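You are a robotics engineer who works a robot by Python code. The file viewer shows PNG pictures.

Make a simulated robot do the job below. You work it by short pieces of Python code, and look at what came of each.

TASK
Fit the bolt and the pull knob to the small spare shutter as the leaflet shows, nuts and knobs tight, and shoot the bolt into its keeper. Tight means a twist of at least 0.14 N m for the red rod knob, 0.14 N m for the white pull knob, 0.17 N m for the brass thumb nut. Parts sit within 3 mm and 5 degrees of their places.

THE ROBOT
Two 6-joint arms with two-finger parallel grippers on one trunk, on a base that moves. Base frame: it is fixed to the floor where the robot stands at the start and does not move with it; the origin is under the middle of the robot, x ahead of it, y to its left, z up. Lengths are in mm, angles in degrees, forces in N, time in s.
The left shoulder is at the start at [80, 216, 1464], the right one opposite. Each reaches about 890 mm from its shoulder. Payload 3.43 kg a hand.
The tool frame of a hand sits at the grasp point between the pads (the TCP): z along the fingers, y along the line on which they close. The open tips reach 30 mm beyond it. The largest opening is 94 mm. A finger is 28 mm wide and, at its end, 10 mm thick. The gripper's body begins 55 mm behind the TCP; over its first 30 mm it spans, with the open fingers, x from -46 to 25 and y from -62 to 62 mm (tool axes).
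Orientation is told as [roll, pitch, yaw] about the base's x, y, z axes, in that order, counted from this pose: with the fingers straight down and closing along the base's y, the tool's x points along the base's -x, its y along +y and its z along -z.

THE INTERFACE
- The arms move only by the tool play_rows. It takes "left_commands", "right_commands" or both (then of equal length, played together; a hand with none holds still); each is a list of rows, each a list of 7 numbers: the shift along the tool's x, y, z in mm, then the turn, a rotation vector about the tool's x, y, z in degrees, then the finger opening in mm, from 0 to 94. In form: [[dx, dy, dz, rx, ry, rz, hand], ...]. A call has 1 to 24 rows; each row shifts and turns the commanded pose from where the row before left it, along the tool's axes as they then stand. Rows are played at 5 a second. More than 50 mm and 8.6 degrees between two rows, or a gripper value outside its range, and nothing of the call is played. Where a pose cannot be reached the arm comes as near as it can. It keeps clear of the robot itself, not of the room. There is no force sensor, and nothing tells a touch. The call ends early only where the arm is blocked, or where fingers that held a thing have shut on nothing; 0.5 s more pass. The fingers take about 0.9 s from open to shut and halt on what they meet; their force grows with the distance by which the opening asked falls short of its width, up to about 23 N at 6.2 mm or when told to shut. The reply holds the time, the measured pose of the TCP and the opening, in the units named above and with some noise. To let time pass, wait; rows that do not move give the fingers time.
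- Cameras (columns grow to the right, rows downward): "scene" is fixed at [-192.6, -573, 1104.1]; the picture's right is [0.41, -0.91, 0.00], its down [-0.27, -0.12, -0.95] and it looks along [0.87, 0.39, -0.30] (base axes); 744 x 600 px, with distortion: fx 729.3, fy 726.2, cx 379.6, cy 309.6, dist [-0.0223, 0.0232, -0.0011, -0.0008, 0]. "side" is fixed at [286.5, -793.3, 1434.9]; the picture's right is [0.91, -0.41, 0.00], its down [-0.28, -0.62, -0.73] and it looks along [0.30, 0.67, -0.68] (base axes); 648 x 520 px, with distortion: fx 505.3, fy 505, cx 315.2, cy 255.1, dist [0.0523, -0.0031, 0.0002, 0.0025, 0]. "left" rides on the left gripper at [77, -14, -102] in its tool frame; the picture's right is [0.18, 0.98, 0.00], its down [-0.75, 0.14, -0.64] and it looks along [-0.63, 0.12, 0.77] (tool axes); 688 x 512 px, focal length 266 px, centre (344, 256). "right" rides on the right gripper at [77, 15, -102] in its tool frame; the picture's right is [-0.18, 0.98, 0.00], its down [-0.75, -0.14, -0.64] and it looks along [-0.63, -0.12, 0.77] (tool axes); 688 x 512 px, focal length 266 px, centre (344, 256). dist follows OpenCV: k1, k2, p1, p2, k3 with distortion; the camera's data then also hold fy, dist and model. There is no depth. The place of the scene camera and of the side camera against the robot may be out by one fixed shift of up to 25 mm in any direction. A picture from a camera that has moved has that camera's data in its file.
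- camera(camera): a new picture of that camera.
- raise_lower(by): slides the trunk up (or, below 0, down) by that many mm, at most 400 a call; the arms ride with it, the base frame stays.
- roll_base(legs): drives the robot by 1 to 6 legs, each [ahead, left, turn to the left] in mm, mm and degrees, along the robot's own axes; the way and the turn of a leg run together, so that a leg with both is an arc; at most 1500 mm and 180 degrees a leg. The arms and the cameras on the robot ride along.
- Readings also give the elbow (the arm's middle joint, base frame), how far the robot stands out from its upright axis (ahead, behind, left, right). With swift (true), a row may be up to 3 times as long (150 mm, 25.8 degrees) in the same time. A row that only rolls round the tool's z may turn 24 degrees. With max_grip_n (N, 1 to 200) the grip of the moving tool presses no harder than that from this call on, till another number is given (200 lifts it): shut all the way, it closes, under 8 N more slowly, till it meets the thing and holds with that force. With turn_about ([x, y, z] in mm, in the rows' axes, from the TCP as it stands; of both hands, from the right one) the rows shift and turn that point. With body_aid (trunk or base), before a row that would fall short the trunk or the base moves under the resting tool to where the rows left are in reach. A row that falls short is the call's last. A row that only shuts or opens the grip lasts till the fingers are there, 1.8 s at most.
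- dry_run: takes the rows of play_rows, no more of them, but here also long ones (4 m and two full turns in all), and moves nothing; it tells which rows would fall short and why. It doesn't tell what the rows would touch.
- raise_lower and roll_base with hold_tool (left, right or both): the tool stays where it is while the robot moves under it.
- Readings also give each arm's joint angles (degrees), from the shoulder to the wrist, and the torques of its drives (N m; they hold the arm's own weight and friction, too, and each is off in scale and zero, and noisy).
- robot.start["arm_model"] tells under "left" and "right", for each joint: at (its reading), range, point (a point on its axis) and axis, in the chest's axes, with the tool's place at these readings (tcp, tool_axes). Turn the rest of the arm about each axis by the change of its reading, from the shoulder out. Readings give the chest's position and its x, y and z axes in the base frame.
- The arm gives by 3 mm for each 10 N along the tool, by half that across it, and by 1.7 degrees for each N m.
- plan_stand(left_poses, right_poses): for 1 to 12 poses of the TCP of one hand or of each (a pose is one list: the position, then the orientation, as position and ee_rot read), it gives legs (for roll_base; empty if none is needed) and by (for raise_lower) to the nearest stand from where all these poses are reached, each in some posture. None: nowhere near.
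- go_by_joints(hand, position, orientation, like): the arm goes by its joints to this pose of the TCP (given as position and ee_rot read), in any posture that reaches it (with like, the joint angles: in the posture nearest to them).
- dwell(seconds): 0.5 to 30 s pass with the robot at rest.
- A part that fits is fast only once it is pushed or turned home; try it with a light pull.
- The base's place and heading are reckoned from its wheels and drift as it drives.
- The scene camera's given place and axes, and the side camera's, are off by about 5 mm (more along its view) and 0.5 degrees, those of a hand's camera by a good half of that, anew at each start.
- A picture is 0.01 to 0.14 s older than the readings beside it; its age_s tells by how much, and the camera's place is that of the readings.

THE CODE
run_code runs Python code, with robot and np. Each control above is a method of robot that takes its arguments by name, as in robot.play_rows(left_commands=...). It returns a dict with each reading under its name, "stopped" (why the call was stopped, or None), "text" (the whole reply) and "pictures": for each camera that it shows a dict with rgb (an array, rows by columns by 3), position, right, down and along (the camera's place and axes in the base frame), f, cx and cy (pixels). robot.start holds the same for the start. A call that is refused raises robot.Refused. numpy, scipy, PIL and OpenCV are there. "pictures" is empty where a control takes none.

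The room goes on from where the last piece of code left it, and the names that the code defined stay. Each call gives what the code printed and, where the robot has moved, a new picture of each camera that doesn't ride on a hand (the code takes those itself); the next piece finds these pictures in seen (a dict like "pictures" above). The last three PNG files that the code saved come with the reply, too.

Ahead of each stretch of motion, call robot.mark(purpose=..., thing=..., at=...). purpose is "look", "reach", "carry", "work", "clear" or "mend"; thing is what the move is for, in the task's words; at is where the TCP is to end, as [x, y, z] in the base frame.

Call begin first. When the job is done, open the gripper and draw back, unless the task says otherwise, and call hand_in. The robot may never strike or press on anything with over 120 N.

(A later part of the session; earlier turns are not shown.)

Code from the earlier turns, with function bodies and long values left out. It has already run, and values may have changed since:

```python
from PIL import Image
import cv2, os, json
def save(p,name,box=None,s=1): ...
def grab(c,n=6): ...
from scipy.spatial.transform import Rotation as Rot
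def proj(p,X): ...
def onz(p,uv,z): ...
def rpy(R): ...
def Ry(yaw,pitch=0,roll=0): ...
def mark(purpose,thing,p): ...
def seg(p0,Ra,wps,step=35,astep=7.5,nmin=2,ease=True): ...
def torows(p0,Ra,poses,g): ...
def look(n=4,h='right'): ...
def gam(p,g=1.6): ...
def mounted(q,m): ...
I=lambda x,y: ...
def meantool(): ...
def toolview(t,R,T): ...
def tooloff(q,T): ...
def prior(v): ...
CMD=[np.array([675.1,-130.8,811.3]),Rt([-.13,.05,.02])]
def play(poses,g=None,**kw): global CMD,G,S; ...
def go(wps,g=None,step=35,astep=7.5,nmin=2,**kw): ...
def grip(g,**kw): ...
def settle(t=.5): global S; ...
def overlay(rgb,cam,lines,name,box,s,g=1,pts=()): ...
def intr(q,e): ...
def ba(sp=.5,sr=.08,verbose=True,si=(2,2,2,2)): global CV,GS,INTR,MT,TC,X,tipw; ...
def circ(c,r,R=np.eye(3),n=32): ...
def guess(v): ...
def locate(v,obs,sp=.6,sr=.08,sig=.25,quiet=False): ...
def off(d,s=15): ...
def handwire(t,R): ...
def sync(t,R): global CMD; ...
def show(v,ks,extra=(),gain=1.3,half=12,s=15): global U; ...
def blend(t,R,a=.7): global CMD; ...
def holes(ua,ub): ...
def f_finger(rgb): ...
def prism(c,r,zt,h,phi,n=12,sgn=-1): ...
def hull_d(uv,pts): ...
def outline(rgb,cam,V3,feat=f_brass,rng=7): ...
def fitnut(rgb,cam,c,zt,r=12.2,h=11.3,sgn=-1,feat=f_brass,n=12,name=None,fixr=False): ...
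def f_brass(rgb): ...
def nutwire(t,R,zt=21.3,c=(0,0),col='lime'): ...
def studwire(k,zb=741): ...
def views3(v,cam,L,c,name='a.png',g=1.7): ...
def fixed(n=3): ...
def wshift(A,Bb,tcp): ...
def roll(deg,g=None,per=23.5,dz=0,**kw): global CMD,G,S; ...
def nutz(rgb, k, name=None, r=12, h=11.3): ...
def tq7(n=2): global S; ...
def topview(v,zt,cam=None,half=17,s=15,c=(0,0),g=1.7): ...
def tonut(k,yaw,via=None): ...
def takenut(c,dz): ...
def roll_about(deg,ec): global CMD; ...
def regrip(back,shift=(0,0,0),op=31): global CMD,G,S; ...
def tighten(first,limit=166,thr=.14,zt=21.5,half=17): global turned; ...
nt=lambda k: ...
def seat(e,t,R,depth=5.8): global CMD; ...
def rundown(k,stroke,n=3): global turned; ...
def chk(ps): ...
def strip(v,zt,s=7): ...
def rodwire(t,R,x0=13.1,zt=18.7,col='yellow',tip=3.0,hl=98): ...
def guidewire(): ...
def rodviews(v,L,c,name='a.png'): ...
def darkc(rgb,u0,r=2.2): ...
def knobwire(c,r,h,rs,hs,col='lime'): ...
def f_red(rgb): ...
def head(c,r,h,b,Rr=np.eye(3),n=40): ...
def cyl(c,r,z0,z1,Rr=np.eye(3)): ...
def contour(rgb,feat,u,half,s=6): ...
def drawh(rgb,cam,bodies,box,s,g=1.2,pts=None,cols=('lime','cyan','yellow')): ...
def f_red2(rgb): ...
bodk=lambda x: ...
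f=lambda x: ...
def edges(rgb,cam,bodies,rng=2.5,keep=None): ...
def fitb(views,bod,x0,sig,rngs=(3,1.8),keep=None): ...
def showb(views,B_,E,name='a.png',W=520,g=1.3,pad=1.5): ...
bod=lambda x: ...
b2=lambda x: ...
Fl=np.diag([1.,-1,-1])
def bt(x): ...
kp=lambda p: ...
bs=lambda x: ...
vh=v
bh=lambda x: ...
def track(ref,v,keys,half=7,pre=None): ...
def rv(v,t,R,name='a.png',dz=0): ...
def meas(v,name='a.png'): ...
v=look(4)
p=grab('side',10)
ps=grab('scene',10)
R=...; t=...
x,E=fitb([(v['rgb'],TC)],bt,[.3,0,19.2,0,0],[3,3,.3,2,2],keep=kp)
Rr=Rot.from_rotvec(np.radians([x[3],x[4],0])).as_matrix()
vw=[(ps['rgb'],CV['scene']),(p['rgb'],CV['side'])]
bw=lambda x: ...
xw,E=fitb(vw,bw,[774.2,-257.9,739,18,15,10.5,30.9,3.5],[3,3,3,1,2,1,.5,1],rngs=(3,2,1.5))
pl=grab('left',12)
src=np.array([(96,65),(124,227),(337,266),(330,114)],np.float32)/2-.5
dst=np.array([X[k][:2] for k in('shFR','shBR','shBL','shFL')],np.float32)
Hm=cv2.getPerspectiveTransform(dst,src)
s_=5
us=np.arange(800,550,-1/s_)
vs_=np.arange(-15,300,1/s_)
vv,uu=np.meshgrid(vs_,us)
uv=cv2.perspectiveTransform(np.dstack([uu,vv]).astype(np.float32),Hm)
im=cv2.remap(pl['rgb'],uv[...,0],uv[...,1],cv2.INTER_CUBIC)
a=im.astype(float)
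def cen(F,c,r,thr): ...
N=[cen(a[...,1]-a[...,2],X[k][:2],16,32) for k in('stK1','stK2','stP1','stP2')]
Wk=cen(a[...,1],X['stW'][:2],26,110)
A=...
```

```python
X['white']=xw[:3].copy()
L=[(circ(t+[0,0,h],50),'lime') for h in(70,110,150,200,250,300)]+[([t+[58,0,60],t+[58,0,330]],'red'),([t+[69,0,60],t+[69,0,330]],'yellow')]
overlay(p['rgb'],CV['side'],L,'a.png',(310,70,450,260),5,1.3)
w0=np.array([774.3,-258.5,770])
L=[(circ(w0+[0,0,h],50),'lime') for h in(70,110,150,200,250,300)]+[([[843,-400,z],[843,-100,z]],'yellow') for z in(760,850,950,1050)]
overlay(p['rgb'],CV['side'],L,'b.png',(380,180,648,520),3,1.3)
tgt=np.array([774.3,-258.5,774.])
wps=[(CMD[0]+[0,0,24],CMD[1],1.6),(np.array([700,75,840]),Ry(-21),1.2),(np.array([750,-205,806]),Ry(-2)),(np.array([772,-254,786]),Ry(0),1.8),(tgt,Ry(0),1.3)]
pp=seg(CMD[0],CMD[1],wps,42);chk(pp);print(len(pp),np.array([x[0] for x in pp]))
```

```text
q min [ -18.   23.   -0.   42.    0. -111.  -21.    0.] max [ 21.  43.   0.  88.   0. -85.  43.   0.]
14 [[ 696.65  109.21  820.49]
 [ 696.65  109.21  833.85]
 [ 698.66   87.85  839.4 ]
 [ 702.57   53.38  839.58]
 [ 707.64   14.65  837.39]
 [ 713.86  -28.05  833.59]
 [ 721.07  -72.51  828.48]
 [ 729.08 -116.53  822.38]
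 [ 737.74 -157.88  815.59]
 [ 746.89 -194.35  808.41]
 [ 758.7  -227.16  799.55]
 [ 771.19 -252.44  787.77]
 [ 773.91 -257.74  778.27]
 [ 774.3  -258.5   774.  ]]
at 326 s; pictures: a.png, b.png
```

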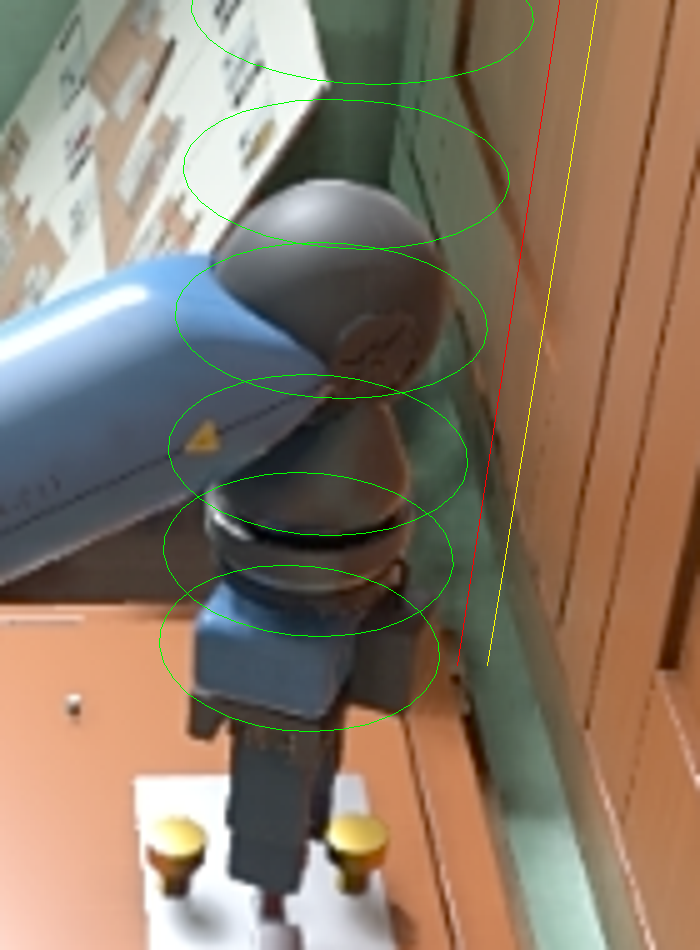

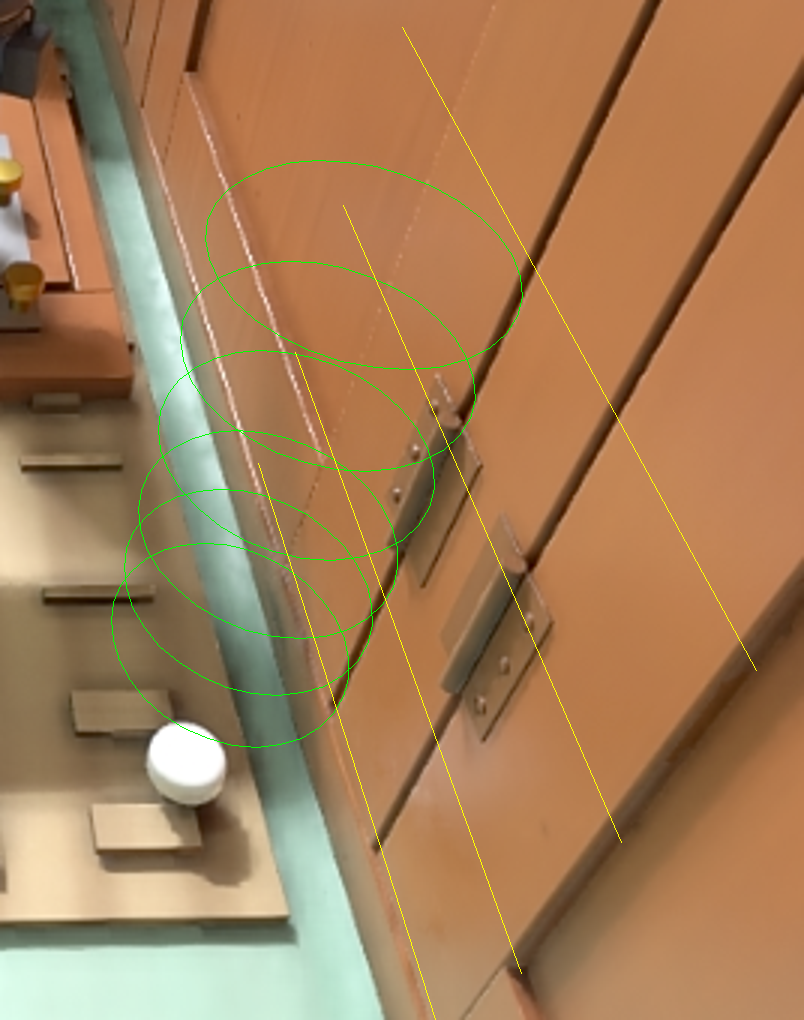

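```python
mark('clear','red rod knob',CMD[0]+[0,0,24]);grip(36)
mark('reach','white pull knob',[774.3,-258.5,756.8])
play(pp,[40,46]+[52]*(len(pp)-2))
v=look(6);v.update(fixed(6));save(gam(v,1.3),'a.png',s=1.5)
q=guess(v);t,R=tooloff(q,TC)
b2=lambda x:bw(np.r_[x[:4],xw[4:]]);x,E=fitb([(v['rgb'],q)],b2,xw[:4],[3,3,.02,.3],rngs=(6,3,1.8));showb([(v['rgb'],q)],b2(x),E,'b.png',W=700,g=1);print(x[:3]-t,t,rpy(R))
show(v,['boardBR'])
```

```text
t 326.7 cmd [696.65 109.21 810.83] yaw -24.5 err [-1.18 -0.08  0.37] rot [ 0.14 -0.17 -0.09] gap 36.8 q7 43.0 tq [0.06, 16.92, 0.22, 9.44, -0.02, 0.01, -0.01] cz 1284.6
t 330.0 cmd [ 774.3 -258.5  774. ] yaw 0.0 err [-2.35  0.03 -0.5 ] rot [ 0.2  -0.1  -0.29] gap 51.9 q7 -21.2 tq [-0.04, 20.95, 0.26, 9.74, -0.09, -0.08, 0.05] cz 1284.5
fit [ 774.47 -257.76  740.14   17.8 ] n [226] cost 19.4
[  0.84  -0.06 -32.08] [ 773.63 -257.69  772.22] [ 0.22 -0.09 -0.31]
at 330 s; pictures: scene, side, a.png, b.png, t.png
```

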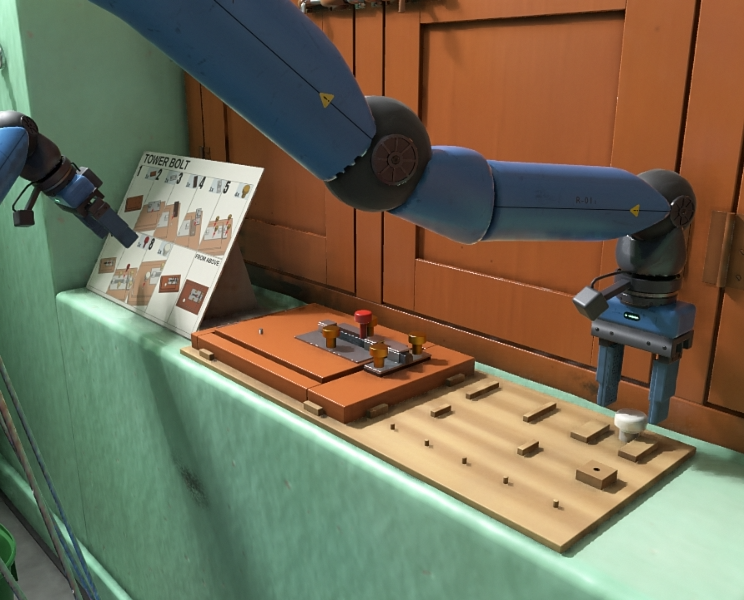

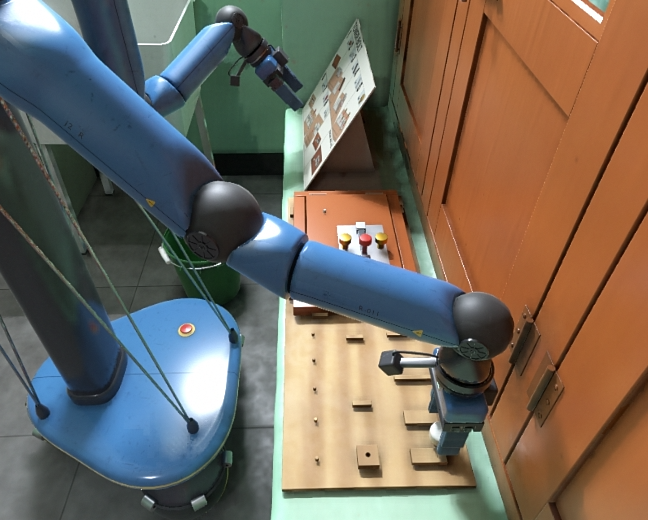

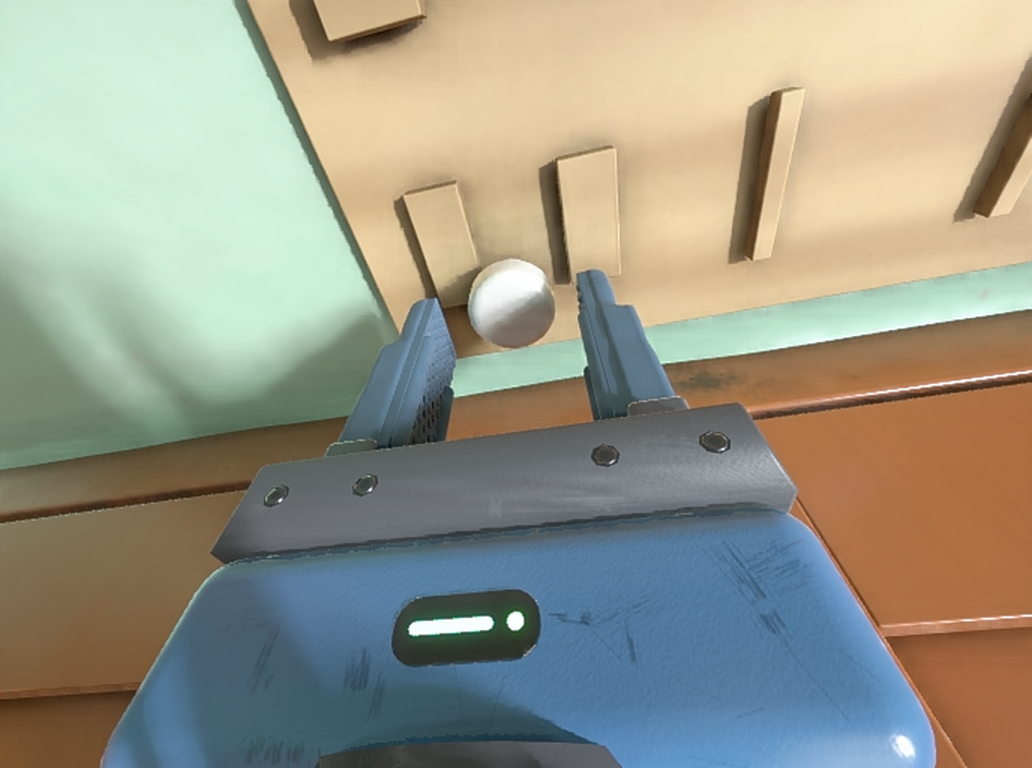

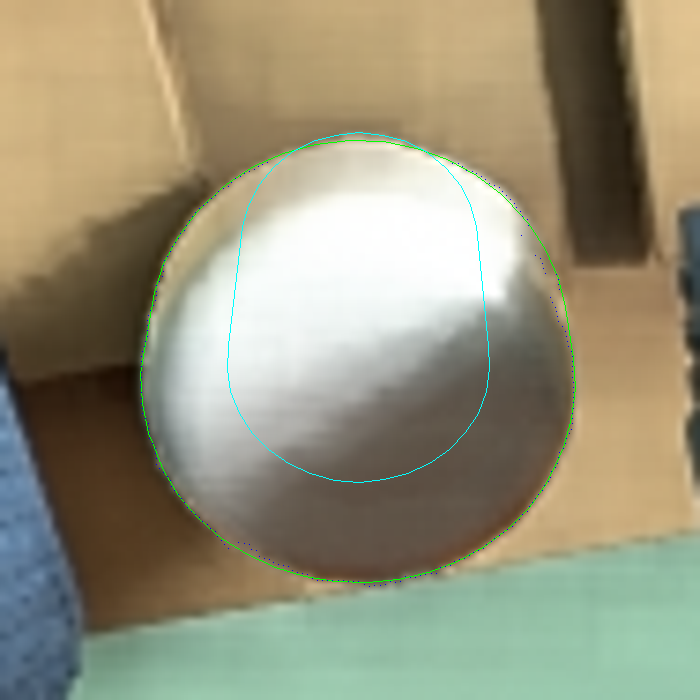

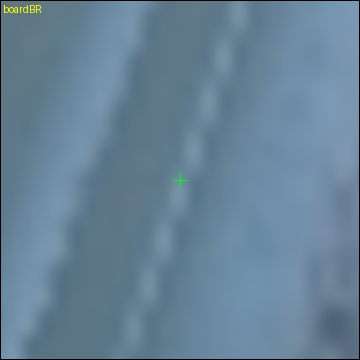

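```python
go([(CMD[0]+[.7,-.1,-16],Ry(0))],g=45,step=10)
v=look(6);q=guess(v);t,R=tooloff(q,TC)
b2=lambda x:bw(np.r_[x[:4],xw[4:]])[:1]
x,E=fitb([(v['rgb'],q)],b2,xw[:4],[3,3,.02,.3],rngs=(6,3,1.8));showb([(v['rgb'],q)],b2(x),E,'b.png',W=700,g=1,pad=1.8);print(x[:3]-t,t,rpy(R))
```

```text
t 330.8 cmd [ 775.  -258.6  758. ] yaw 0.0 err [-1.46  0.48 -0.6 ] rot [ 0.2  -0.   -0.29] gap 44.5 q7 -21.1 tq [0.3, 21.23, 0.27, 9.69, -0.02, -0.04, 0.02] cz 1284.5
fit [ 774.89 -258.09  740.14   17.76] n [279] cost 23.9
[ -0.26  -0.84 -16.34] [ 775.15 -257.24  756.48] [ 0.21 -0.01 -0.26]
at 331 s; pictures: scene, side, b.png
```

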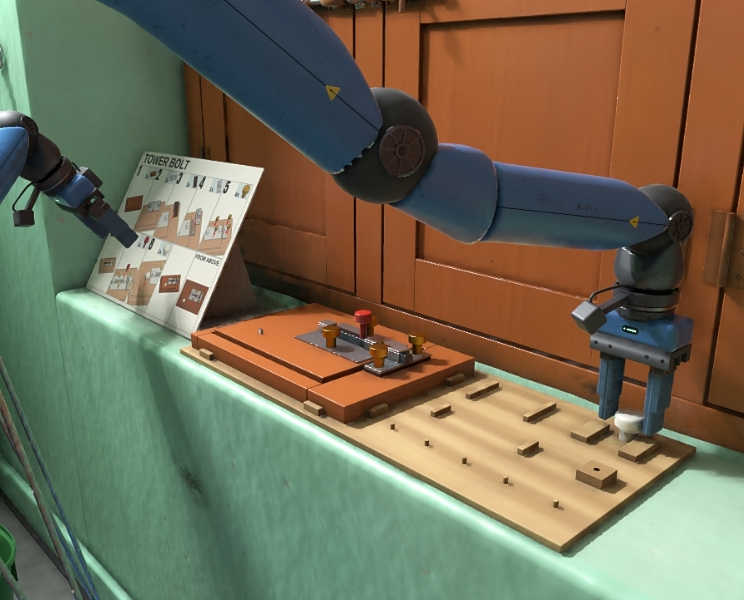

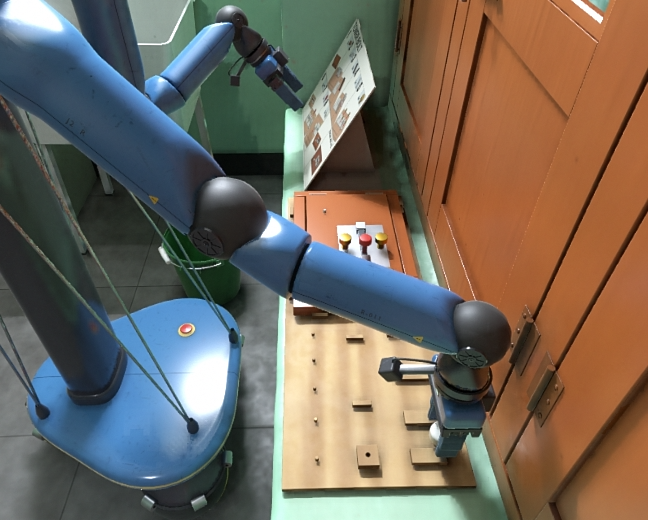

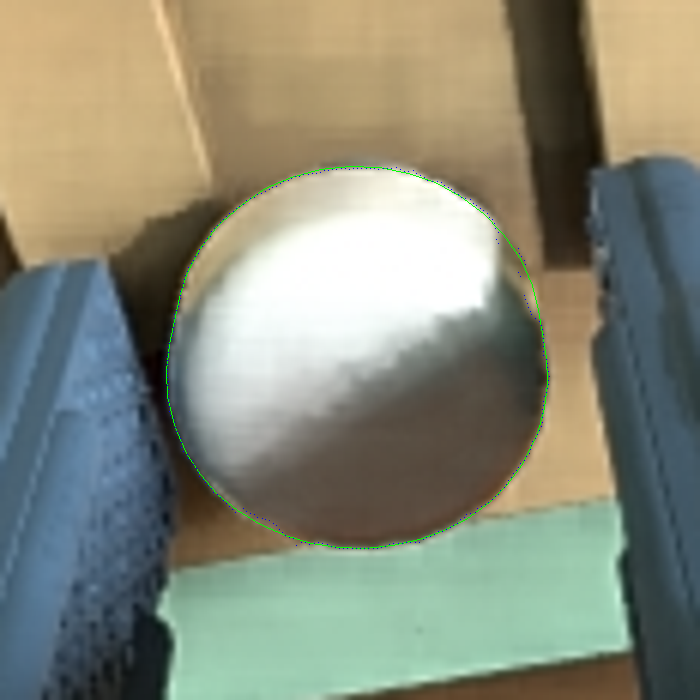

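```python
pq=CMD[0]+[0,-.6,0];play([(pq,CMD[1]),(pq,CMD[1])],[40,0]);vg=look(4);vg.update(fixed(6))
mark('carry','white pull knob',[623.4,258.8,791])
go([(CMD[0]+[0,0,13],CMD[1],1.5),(CMD[0]+[-6,4,38],CMD[1],1.5)])
v=look(6);v.update(fixed(8));save(v['scene'],'b.png',(580,355,680,470),8);save(gam(v,1.1),'a.png',(275,130,400,255),7)
```

```text
t 332.0 cmd [ 775.  -259.2  758. ] yaw 0.0 err [-1.41 -0.31 -0.4 ] rot [ 0.2  -0.   -0.29] gap 33.8 q7 -21.2 tq [0.36, 21.81, 0.26, 9.3, -0.04, 0.03, 0.0] cz 1284.5
t 333.3 cmd [ 769.  -255.2  796. ] yaw 0.0 err [-2.04  1.9   1.8 ] rot [ 0.2  -0.1  -0.29] gap 33.8 q7 -21.0 tq [0.09, 20.78, 0.32, 9.66, -0.01, -0.08, 0.03] cz 1284.5
at 333 s; pictures: scene, side, b.png, a.png
```

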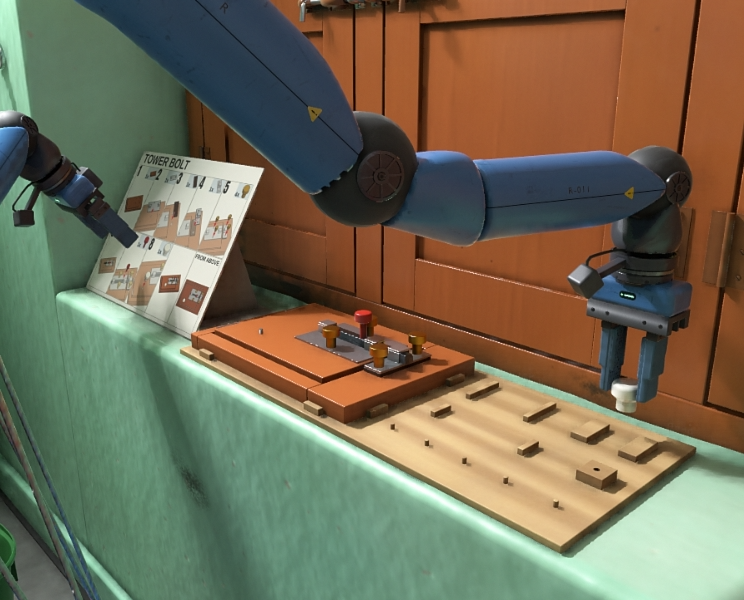

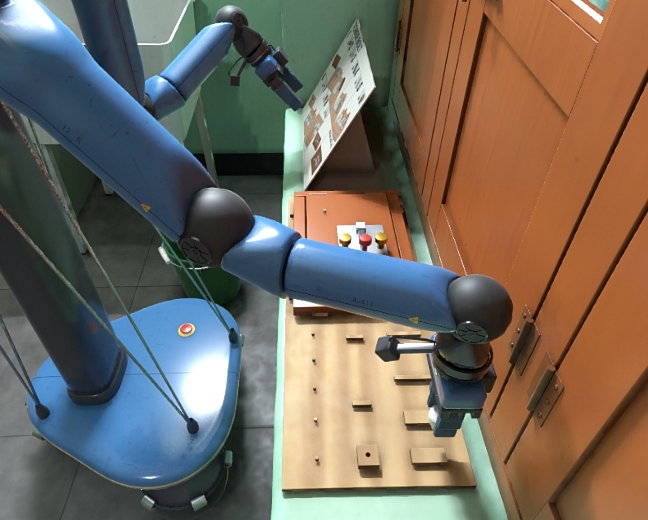

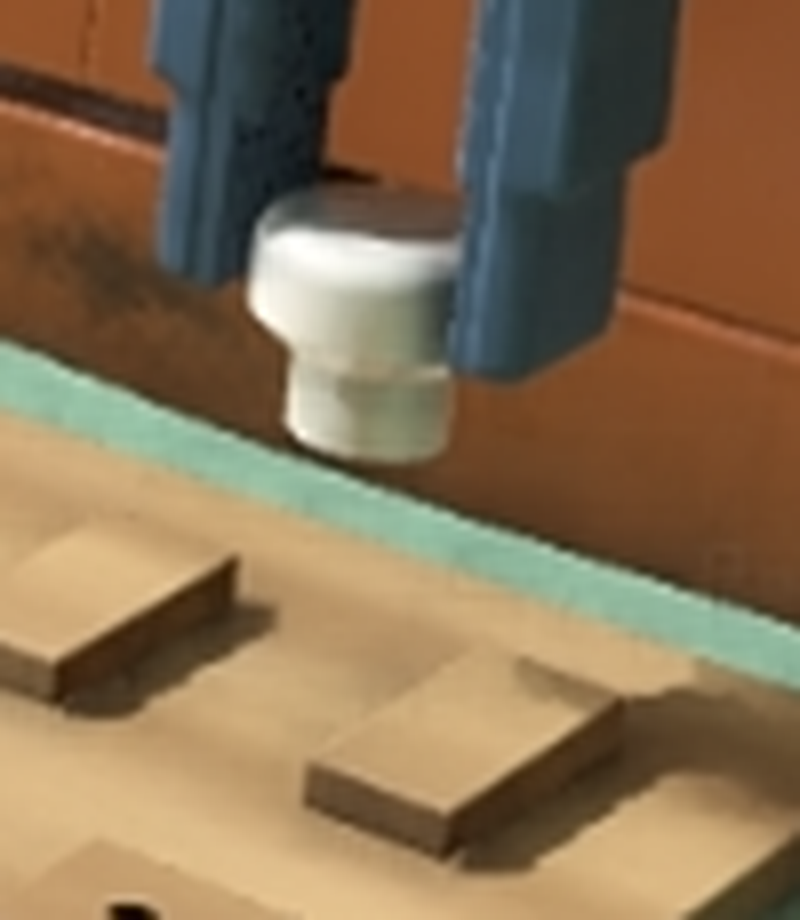

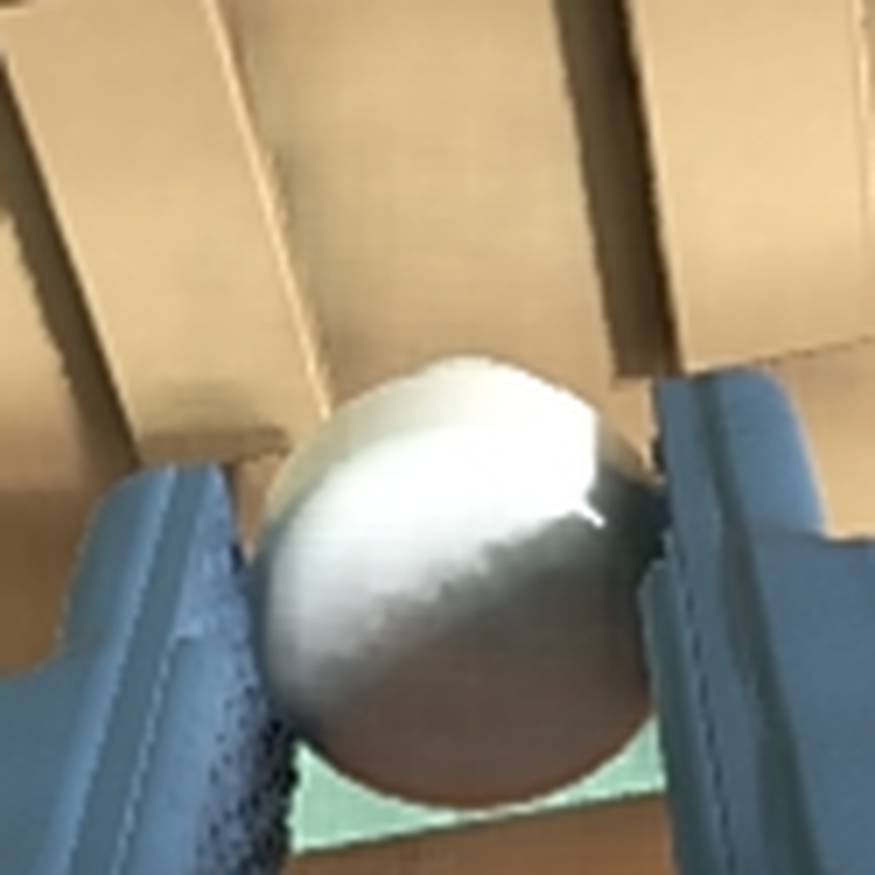

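```python
q=guess(v);t,R=tooloff(q,TC);print(t,rpy(R))
def bws(x):
    Rr=Rot.from_rotvec(np.radians([0,x[8],0])).as_matrix()
    return [head(x[:3],x[3],x[4],x[7],Rr),cyl(x[:3],x[5],8,x[6],Rr)]
kps=lambda p:not(p[0]>635 and p[1]<404)
x0=np.r_[t+[0,0,-16.4],17.8,xw[4:],0]
xs,E=fitb([(v['scene'],CV['scene'])],bws,x0,[1,1,1,.2,1,1,1.5,1,1],rngs=(3,2,1.5),keep=kps);showb([(v['scene'],CV['scene'])],bws(xs),E,'b.png',W=700,g=1)
def btw(x):
    Rr=Rot.from_rotvec(np.radians([x[3],x[4],0])).as_matrix()@Fl
    return [head(x[:3],x[5],x[6],x[7],Rr),cyl(x[:3],xs[5],8,xs[6],Rr)]
kpw=lambda p:not(p[0]>364 and 196<p[1]<234) and not(p[0]<318 and 204<p[1]<237)
for w in(vg,v): xt,E=fitb([(w['rgb'],TC)],btw,[.26,0,16.35,0,0,17.76,15.6,3.4],[3,3,.2,.3,1,.1,.5,.5],keep=kpw)
showb([(v['rgb'],TC)],btw(xt),E,W=700,g=1)
```

```text
[ 767.74 -252.95  796.23] [ 0.18 -0.11 -0.3 ]
fit [ 767.75 -253.8   778.97   17.8    16.05   11.18   31.74    3.63   -0.58] n [109] cost 7.9
fit [ 0.24  0.25 16.36 -0.   -0.63 17.76 15.55  3.6 ] n [138] cost 11.7
fit [ 0.37  0.28 16.41  0.07 -2.23 17.75 15.79  3.95] n [147] cost 13.5
at 333 s; pictures: b.png, a.png
```

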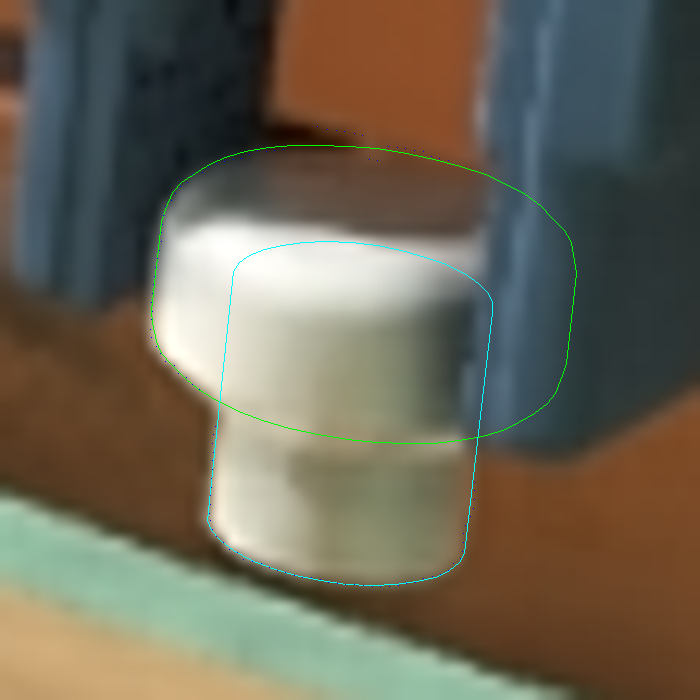

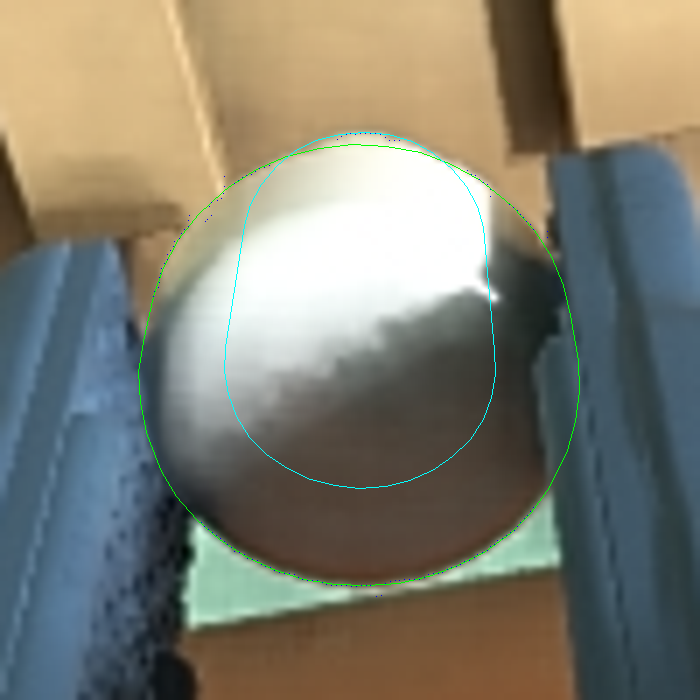

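```python
footT=np.array([0,.15,48.5])
wps=[(np.array([752,-225,812]),Ry(8)),(np.array([680,-60,829]),Ry(50)),(np.array([636,100,836]),Ry(88)),(np.array([624.5,238,837]),Ry(120)),(np.array([623.4,258.3,834]),Ry(125),1.2)]
pp=seg(CMD[0],CMD[1],wps,40,8);chk(pp);print(len(pp));print(robot.start['arm_model']['right'].keys() if isinstance(robot.start['arm_model']['right'],dict) else '')
r=robot.dry_run(right_commands=torows(CMD[0],CMD[1],pp,0));print(r['text'][:400])
```

```text
q min [ -38.   14.   -0.   58.    0. -114.  -87.    0.] max [ 20.  37.   0. 100.   0. -95. -24.   0.]
18
dict_keys(['at', 'range', 'point', 'axis', 'slides', 'tcp', 'tool_axes'])
every row is in reach
at 333 s; pictures: scene, side
```

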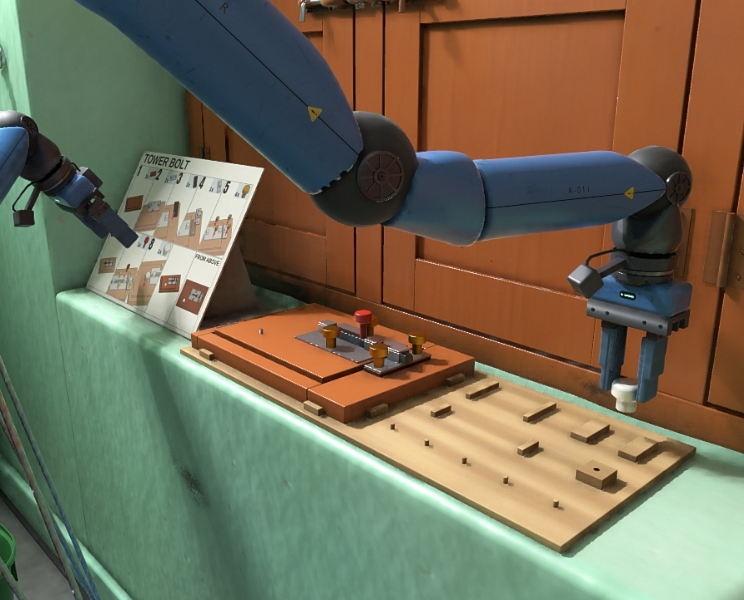

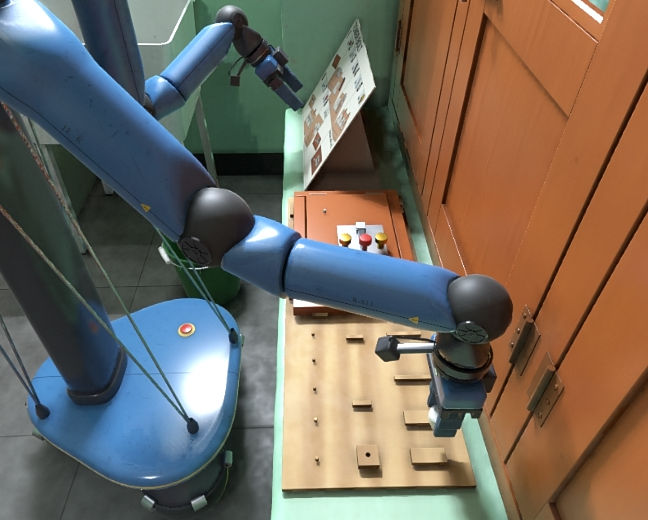

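```python
play(pp)
v=look(8);v.update(fixed(8));save(gam(v,1.1),'a.png',s=1.5)
X['leafFL']=np.array([584.8,330.,738.3]);X['leafBL']=np.array([766.3,330.5,738.3])
show(v,['stW','h_mFL','h_mBL','shFL','shBL','aL1','aL2','aL3','aL4','boardFL','leafFL','leafBL'],gain=1)
```

```text
t 337.3 cmd [623.4 258.3 834. ] yaw 125.0 err [-0.95 -0.02  0.8 ] rot [ 0.03 -0.22 -0.29] gap 33.8 q7 -87.1 tq [0.28, 17.27, 0.34, 9.66, -0.03, -0.09, 0.03] cz 1284.5
at 337 s; pictures: scene, side, a.png, t.png
```

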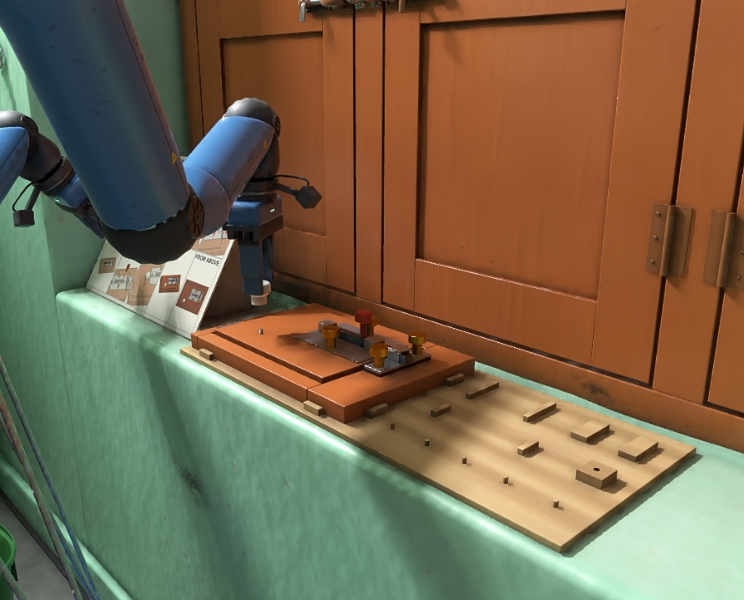

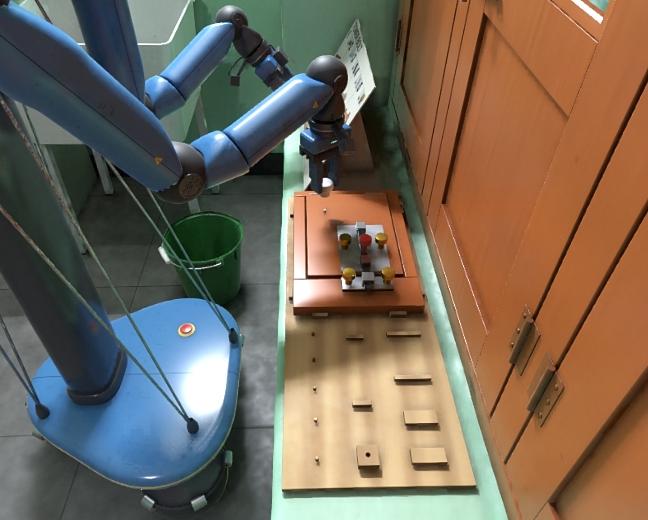

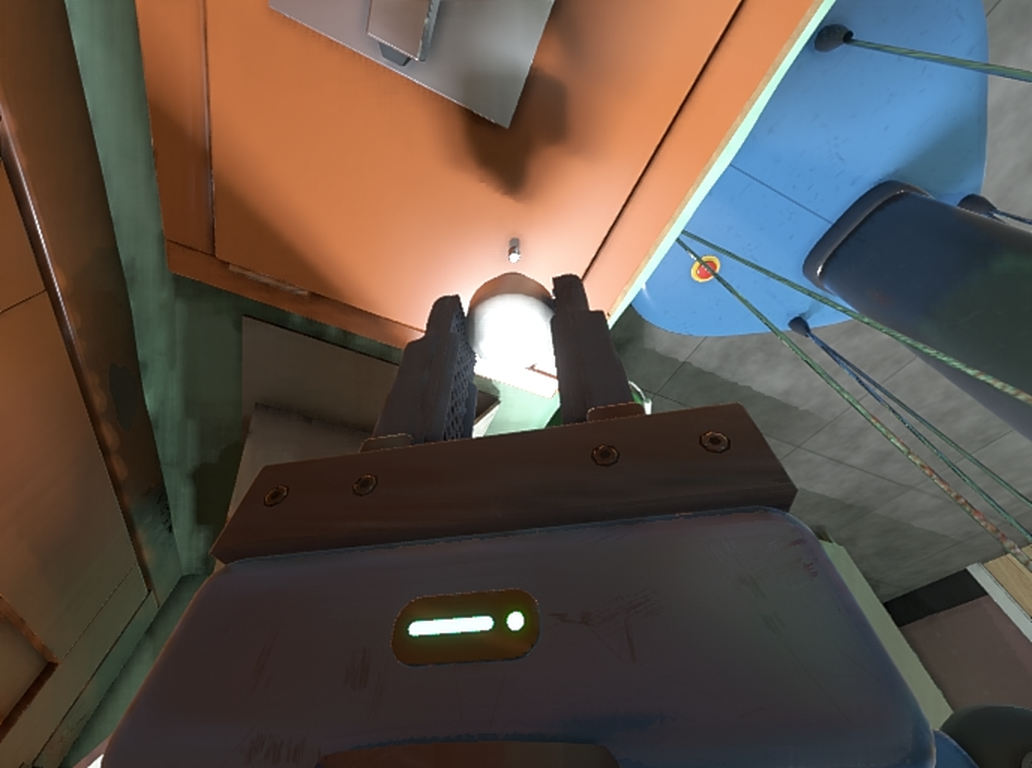

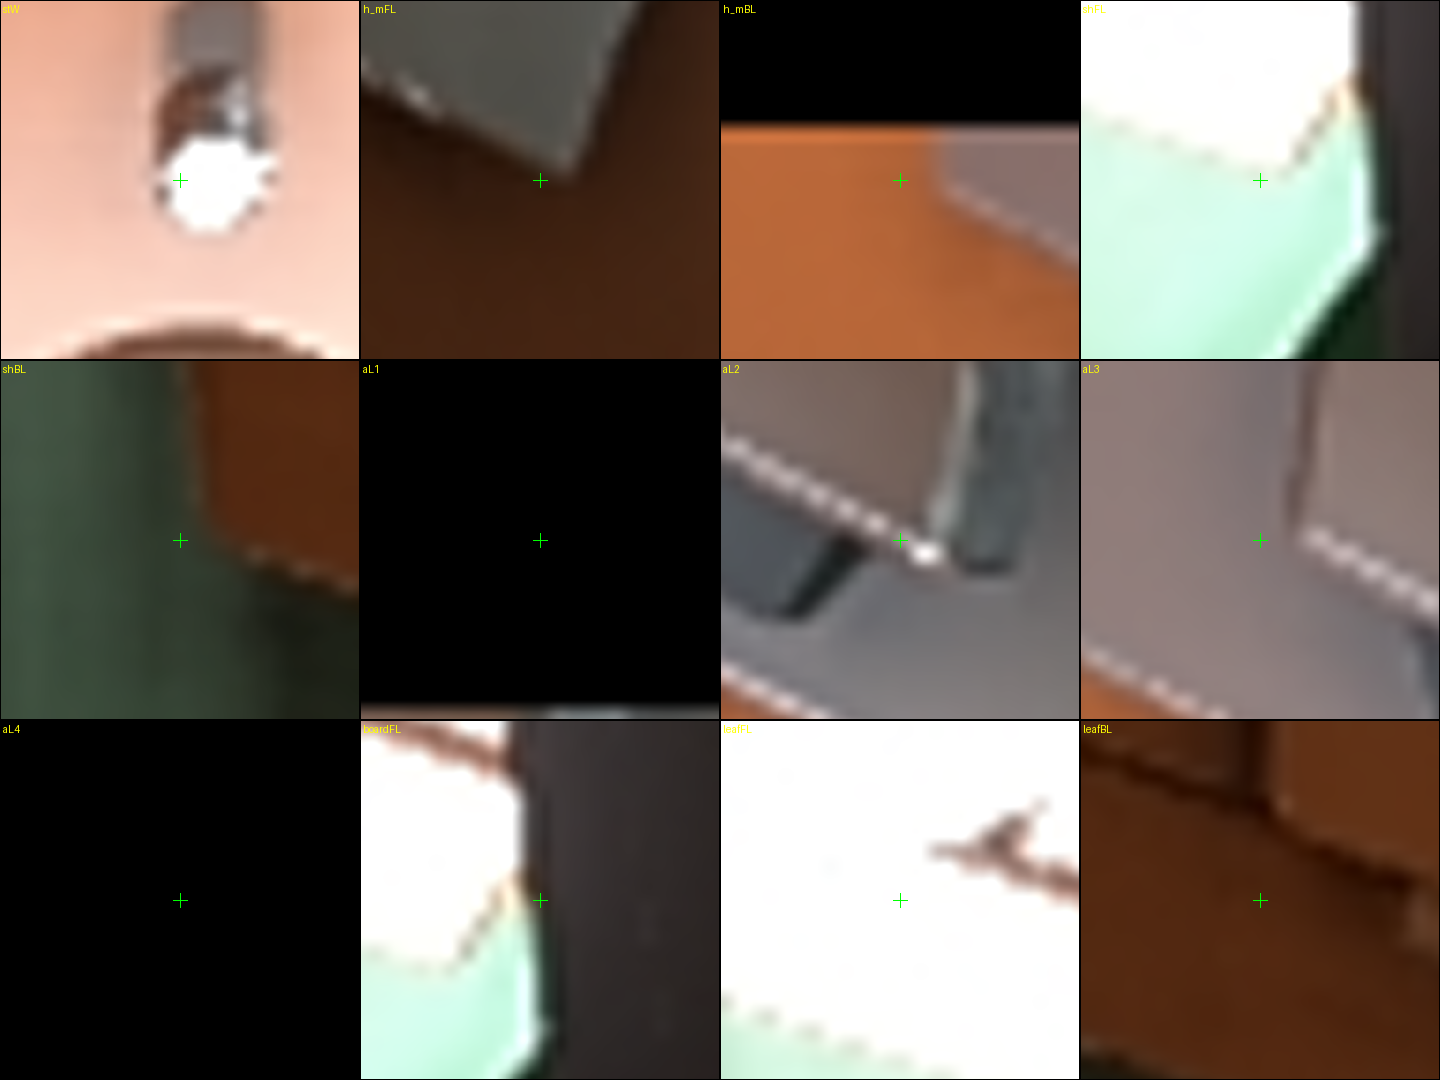

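```python
ob=dict(off({'stW':(31,4),'h_mFL':(30,3),'h_mBL':(38,12),'shFL':(28,0),'shBL':(28,-3),'aL2':(36,24),'aL3':(32,6),'leafBL':(12,-88)}))
t,R=locate(v,[(k,u) for k,u in ob.items() if k!='leafBL'],sp=1,sig=.35);q=v['cam'];vs1=v
for k in ob: X['w_'+k]=onz(q,ob[k],X[k][2]);print(k,X['w_'+k],X[k])
bs=lambda x:[cyl([x[0],x[1],x[3]],x[2],0,x[3]-738.5)];xs_,E=fitb([(v['rgb'],q)],bs,[*X['w_stW'][:2],2.9,746.6],[2,2,.3,.5],rngs=(1.8,1.3));showb([(v['rgb'],q)],bs(xs_),E,'b.png',pad=2,g=1)
xt,E=fitb([(v['rgb'],TC)],btw,[0,0.15,16.8,0,0,17.76,15.6,3.6],[3,3,.1,.3,1,.1,.5,.5],keep=lambda p:kpw(p) and p[1]<215);showb([(v['rgb'],TC)],btw(xt),E,W=600,g=1.2)
print('foot',t+R@footT,'stud-foot',X['w_stW']-(t+R@footT))
def wv(v,t,R,name='c.png'):
    top=t+R@(footT-[0,0,31.7]);Rr=R@Fl;Bd=[head(top,17.8,15.8,3.6,Rr),cyl(top,11,8,31.7,Rr),cyl(X['stW'],3,0,8)];ims=[]
    for cn in('scene','side'):
        u=proj(CV[cn],(top+X['stW'])/2)[0].astype(int);ims.append(drawh(v[cn],CV[cn],Bd,(u[0]-22,u[1]-30,u[0]+22,u[1]+32),14,1.3))
    Image.fromarray(np.hstack(ims)).save(name)
wv(v,t,R)
```

```text
tool [623.6  259.01 835.  ] [ -0.14   0.1  124.72] minus cmd [0.2  0.71 1.  ] d [ 1.13  0.17  0.01  0.04 -0.03 -0.04] res [-0.35 -0.02 -0.01  0.19 -0.01 -0.11 -0.57  0.09  0.11  0.48 -0.01 -1.03  0.37  0.24]
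stW [623.29 258.69 746.62] [623.53 258.78 746.62]
h_mFL [647.81 209.34 742.69] [647.77 209.44 742.69]
h_mBL [743.77 209.83 741.8 ] [743.78 209.78 741.8 ]
shFL [555.57 347.43 732.3 ] [556.07 347.79 732.3 ]
shBL [794.77 349.   732.29] [794.73 349.44 732.29]
aL2 [686.54 201.26 757.77] [686.66 200.84 757.77]
aL3 [704.83 201.64 757.75] [704.63 201.65 757.75]
leafBL [766.98 325.23 738.3 ] [766.3 330.5 738.3]
fit [623.37 258.28   2.75 746.47] n [41] cost 5.9
fit [-0.51  0.16 16.8   0.01 -1.41 17.81 16.02  3.18] n [71] cost 4.2
foot [623.62 258.92 786.5 ] stud-foot [ -0.33  -0.24 -39.88]
at 337 s; pictures: b.png, a.png, c.png
```

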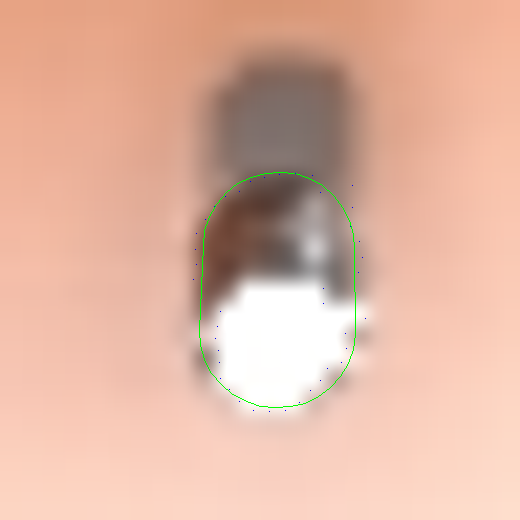

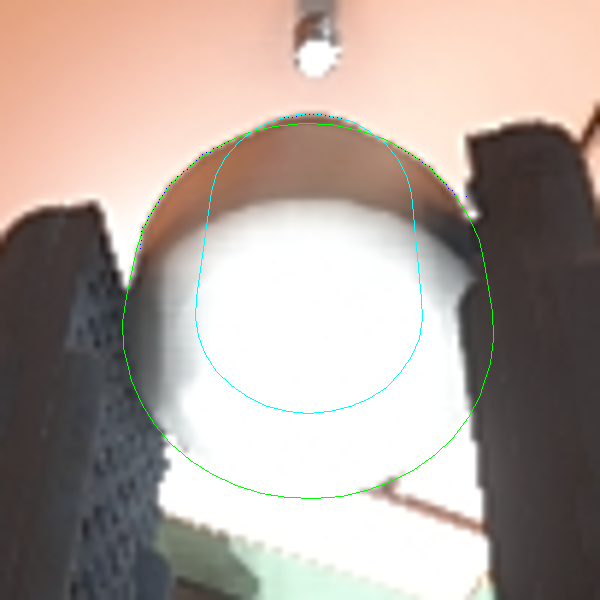

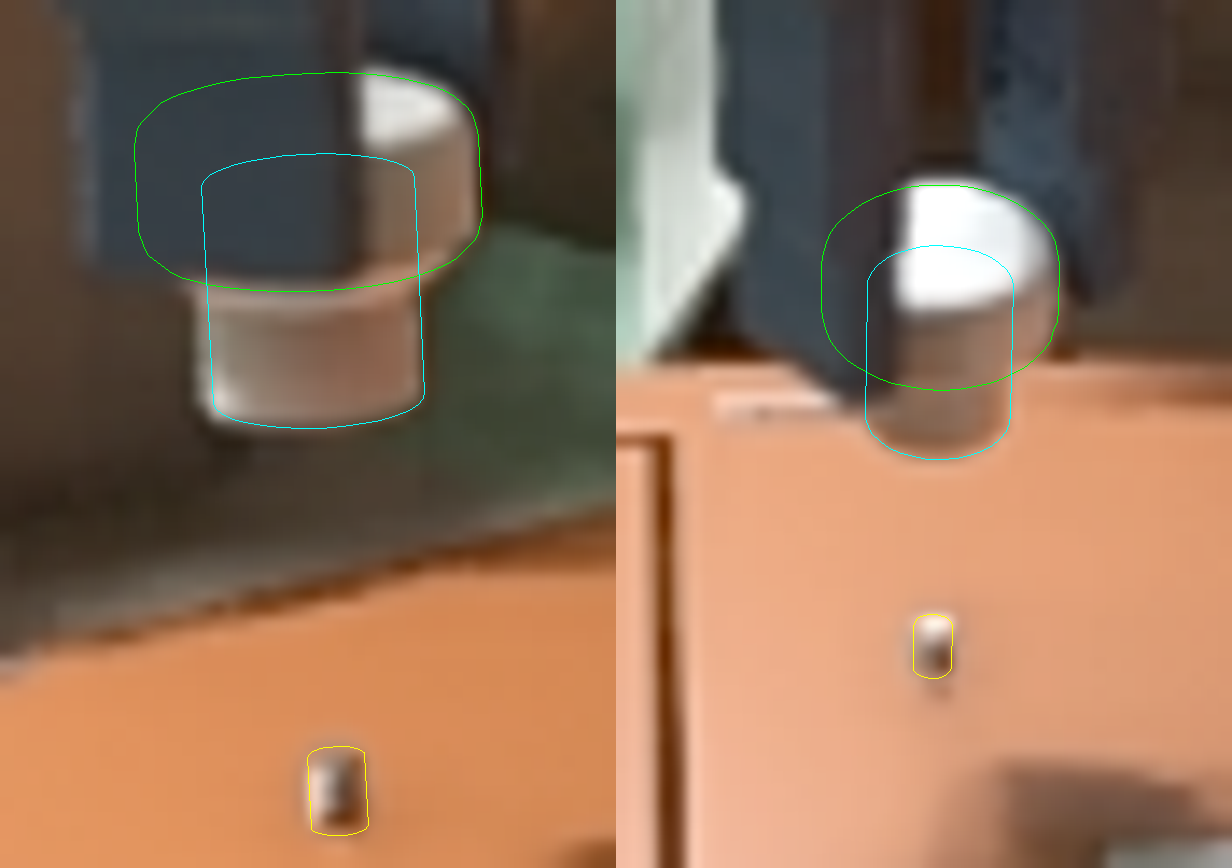

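```python
footT=np.array([-.45,.15,48.5]);stud=np.array([623.33,258.55,746.6]);e=stud-(t+R@footT);print(e)
go([(CMD[0]+[e[0],e[1],e[2]+3.2],CMD[1])],step=15)
v=look(8);v.update(fixed(10));save(gam(v,1.1),'a.png',s=1.5)
show(v,['w_'+k for k in ob],gain=1)
```

```text
[ -0.03  -0.74 -39.9 ]
t 338.5 cmd [623.37 257.56 797.3 ] yaw 125.0 err [ 1.48 -0.33 -0.2 ] rot [-0.02 -0.14 -0.29] gap 33.8 q7 -87.1 tq [0.22, 16.55, 0.3, 10.34, -0.06, 0.05, 0.01] cz 1284.5
at 338 s; pictures: scene, side, a.png, t.png
```

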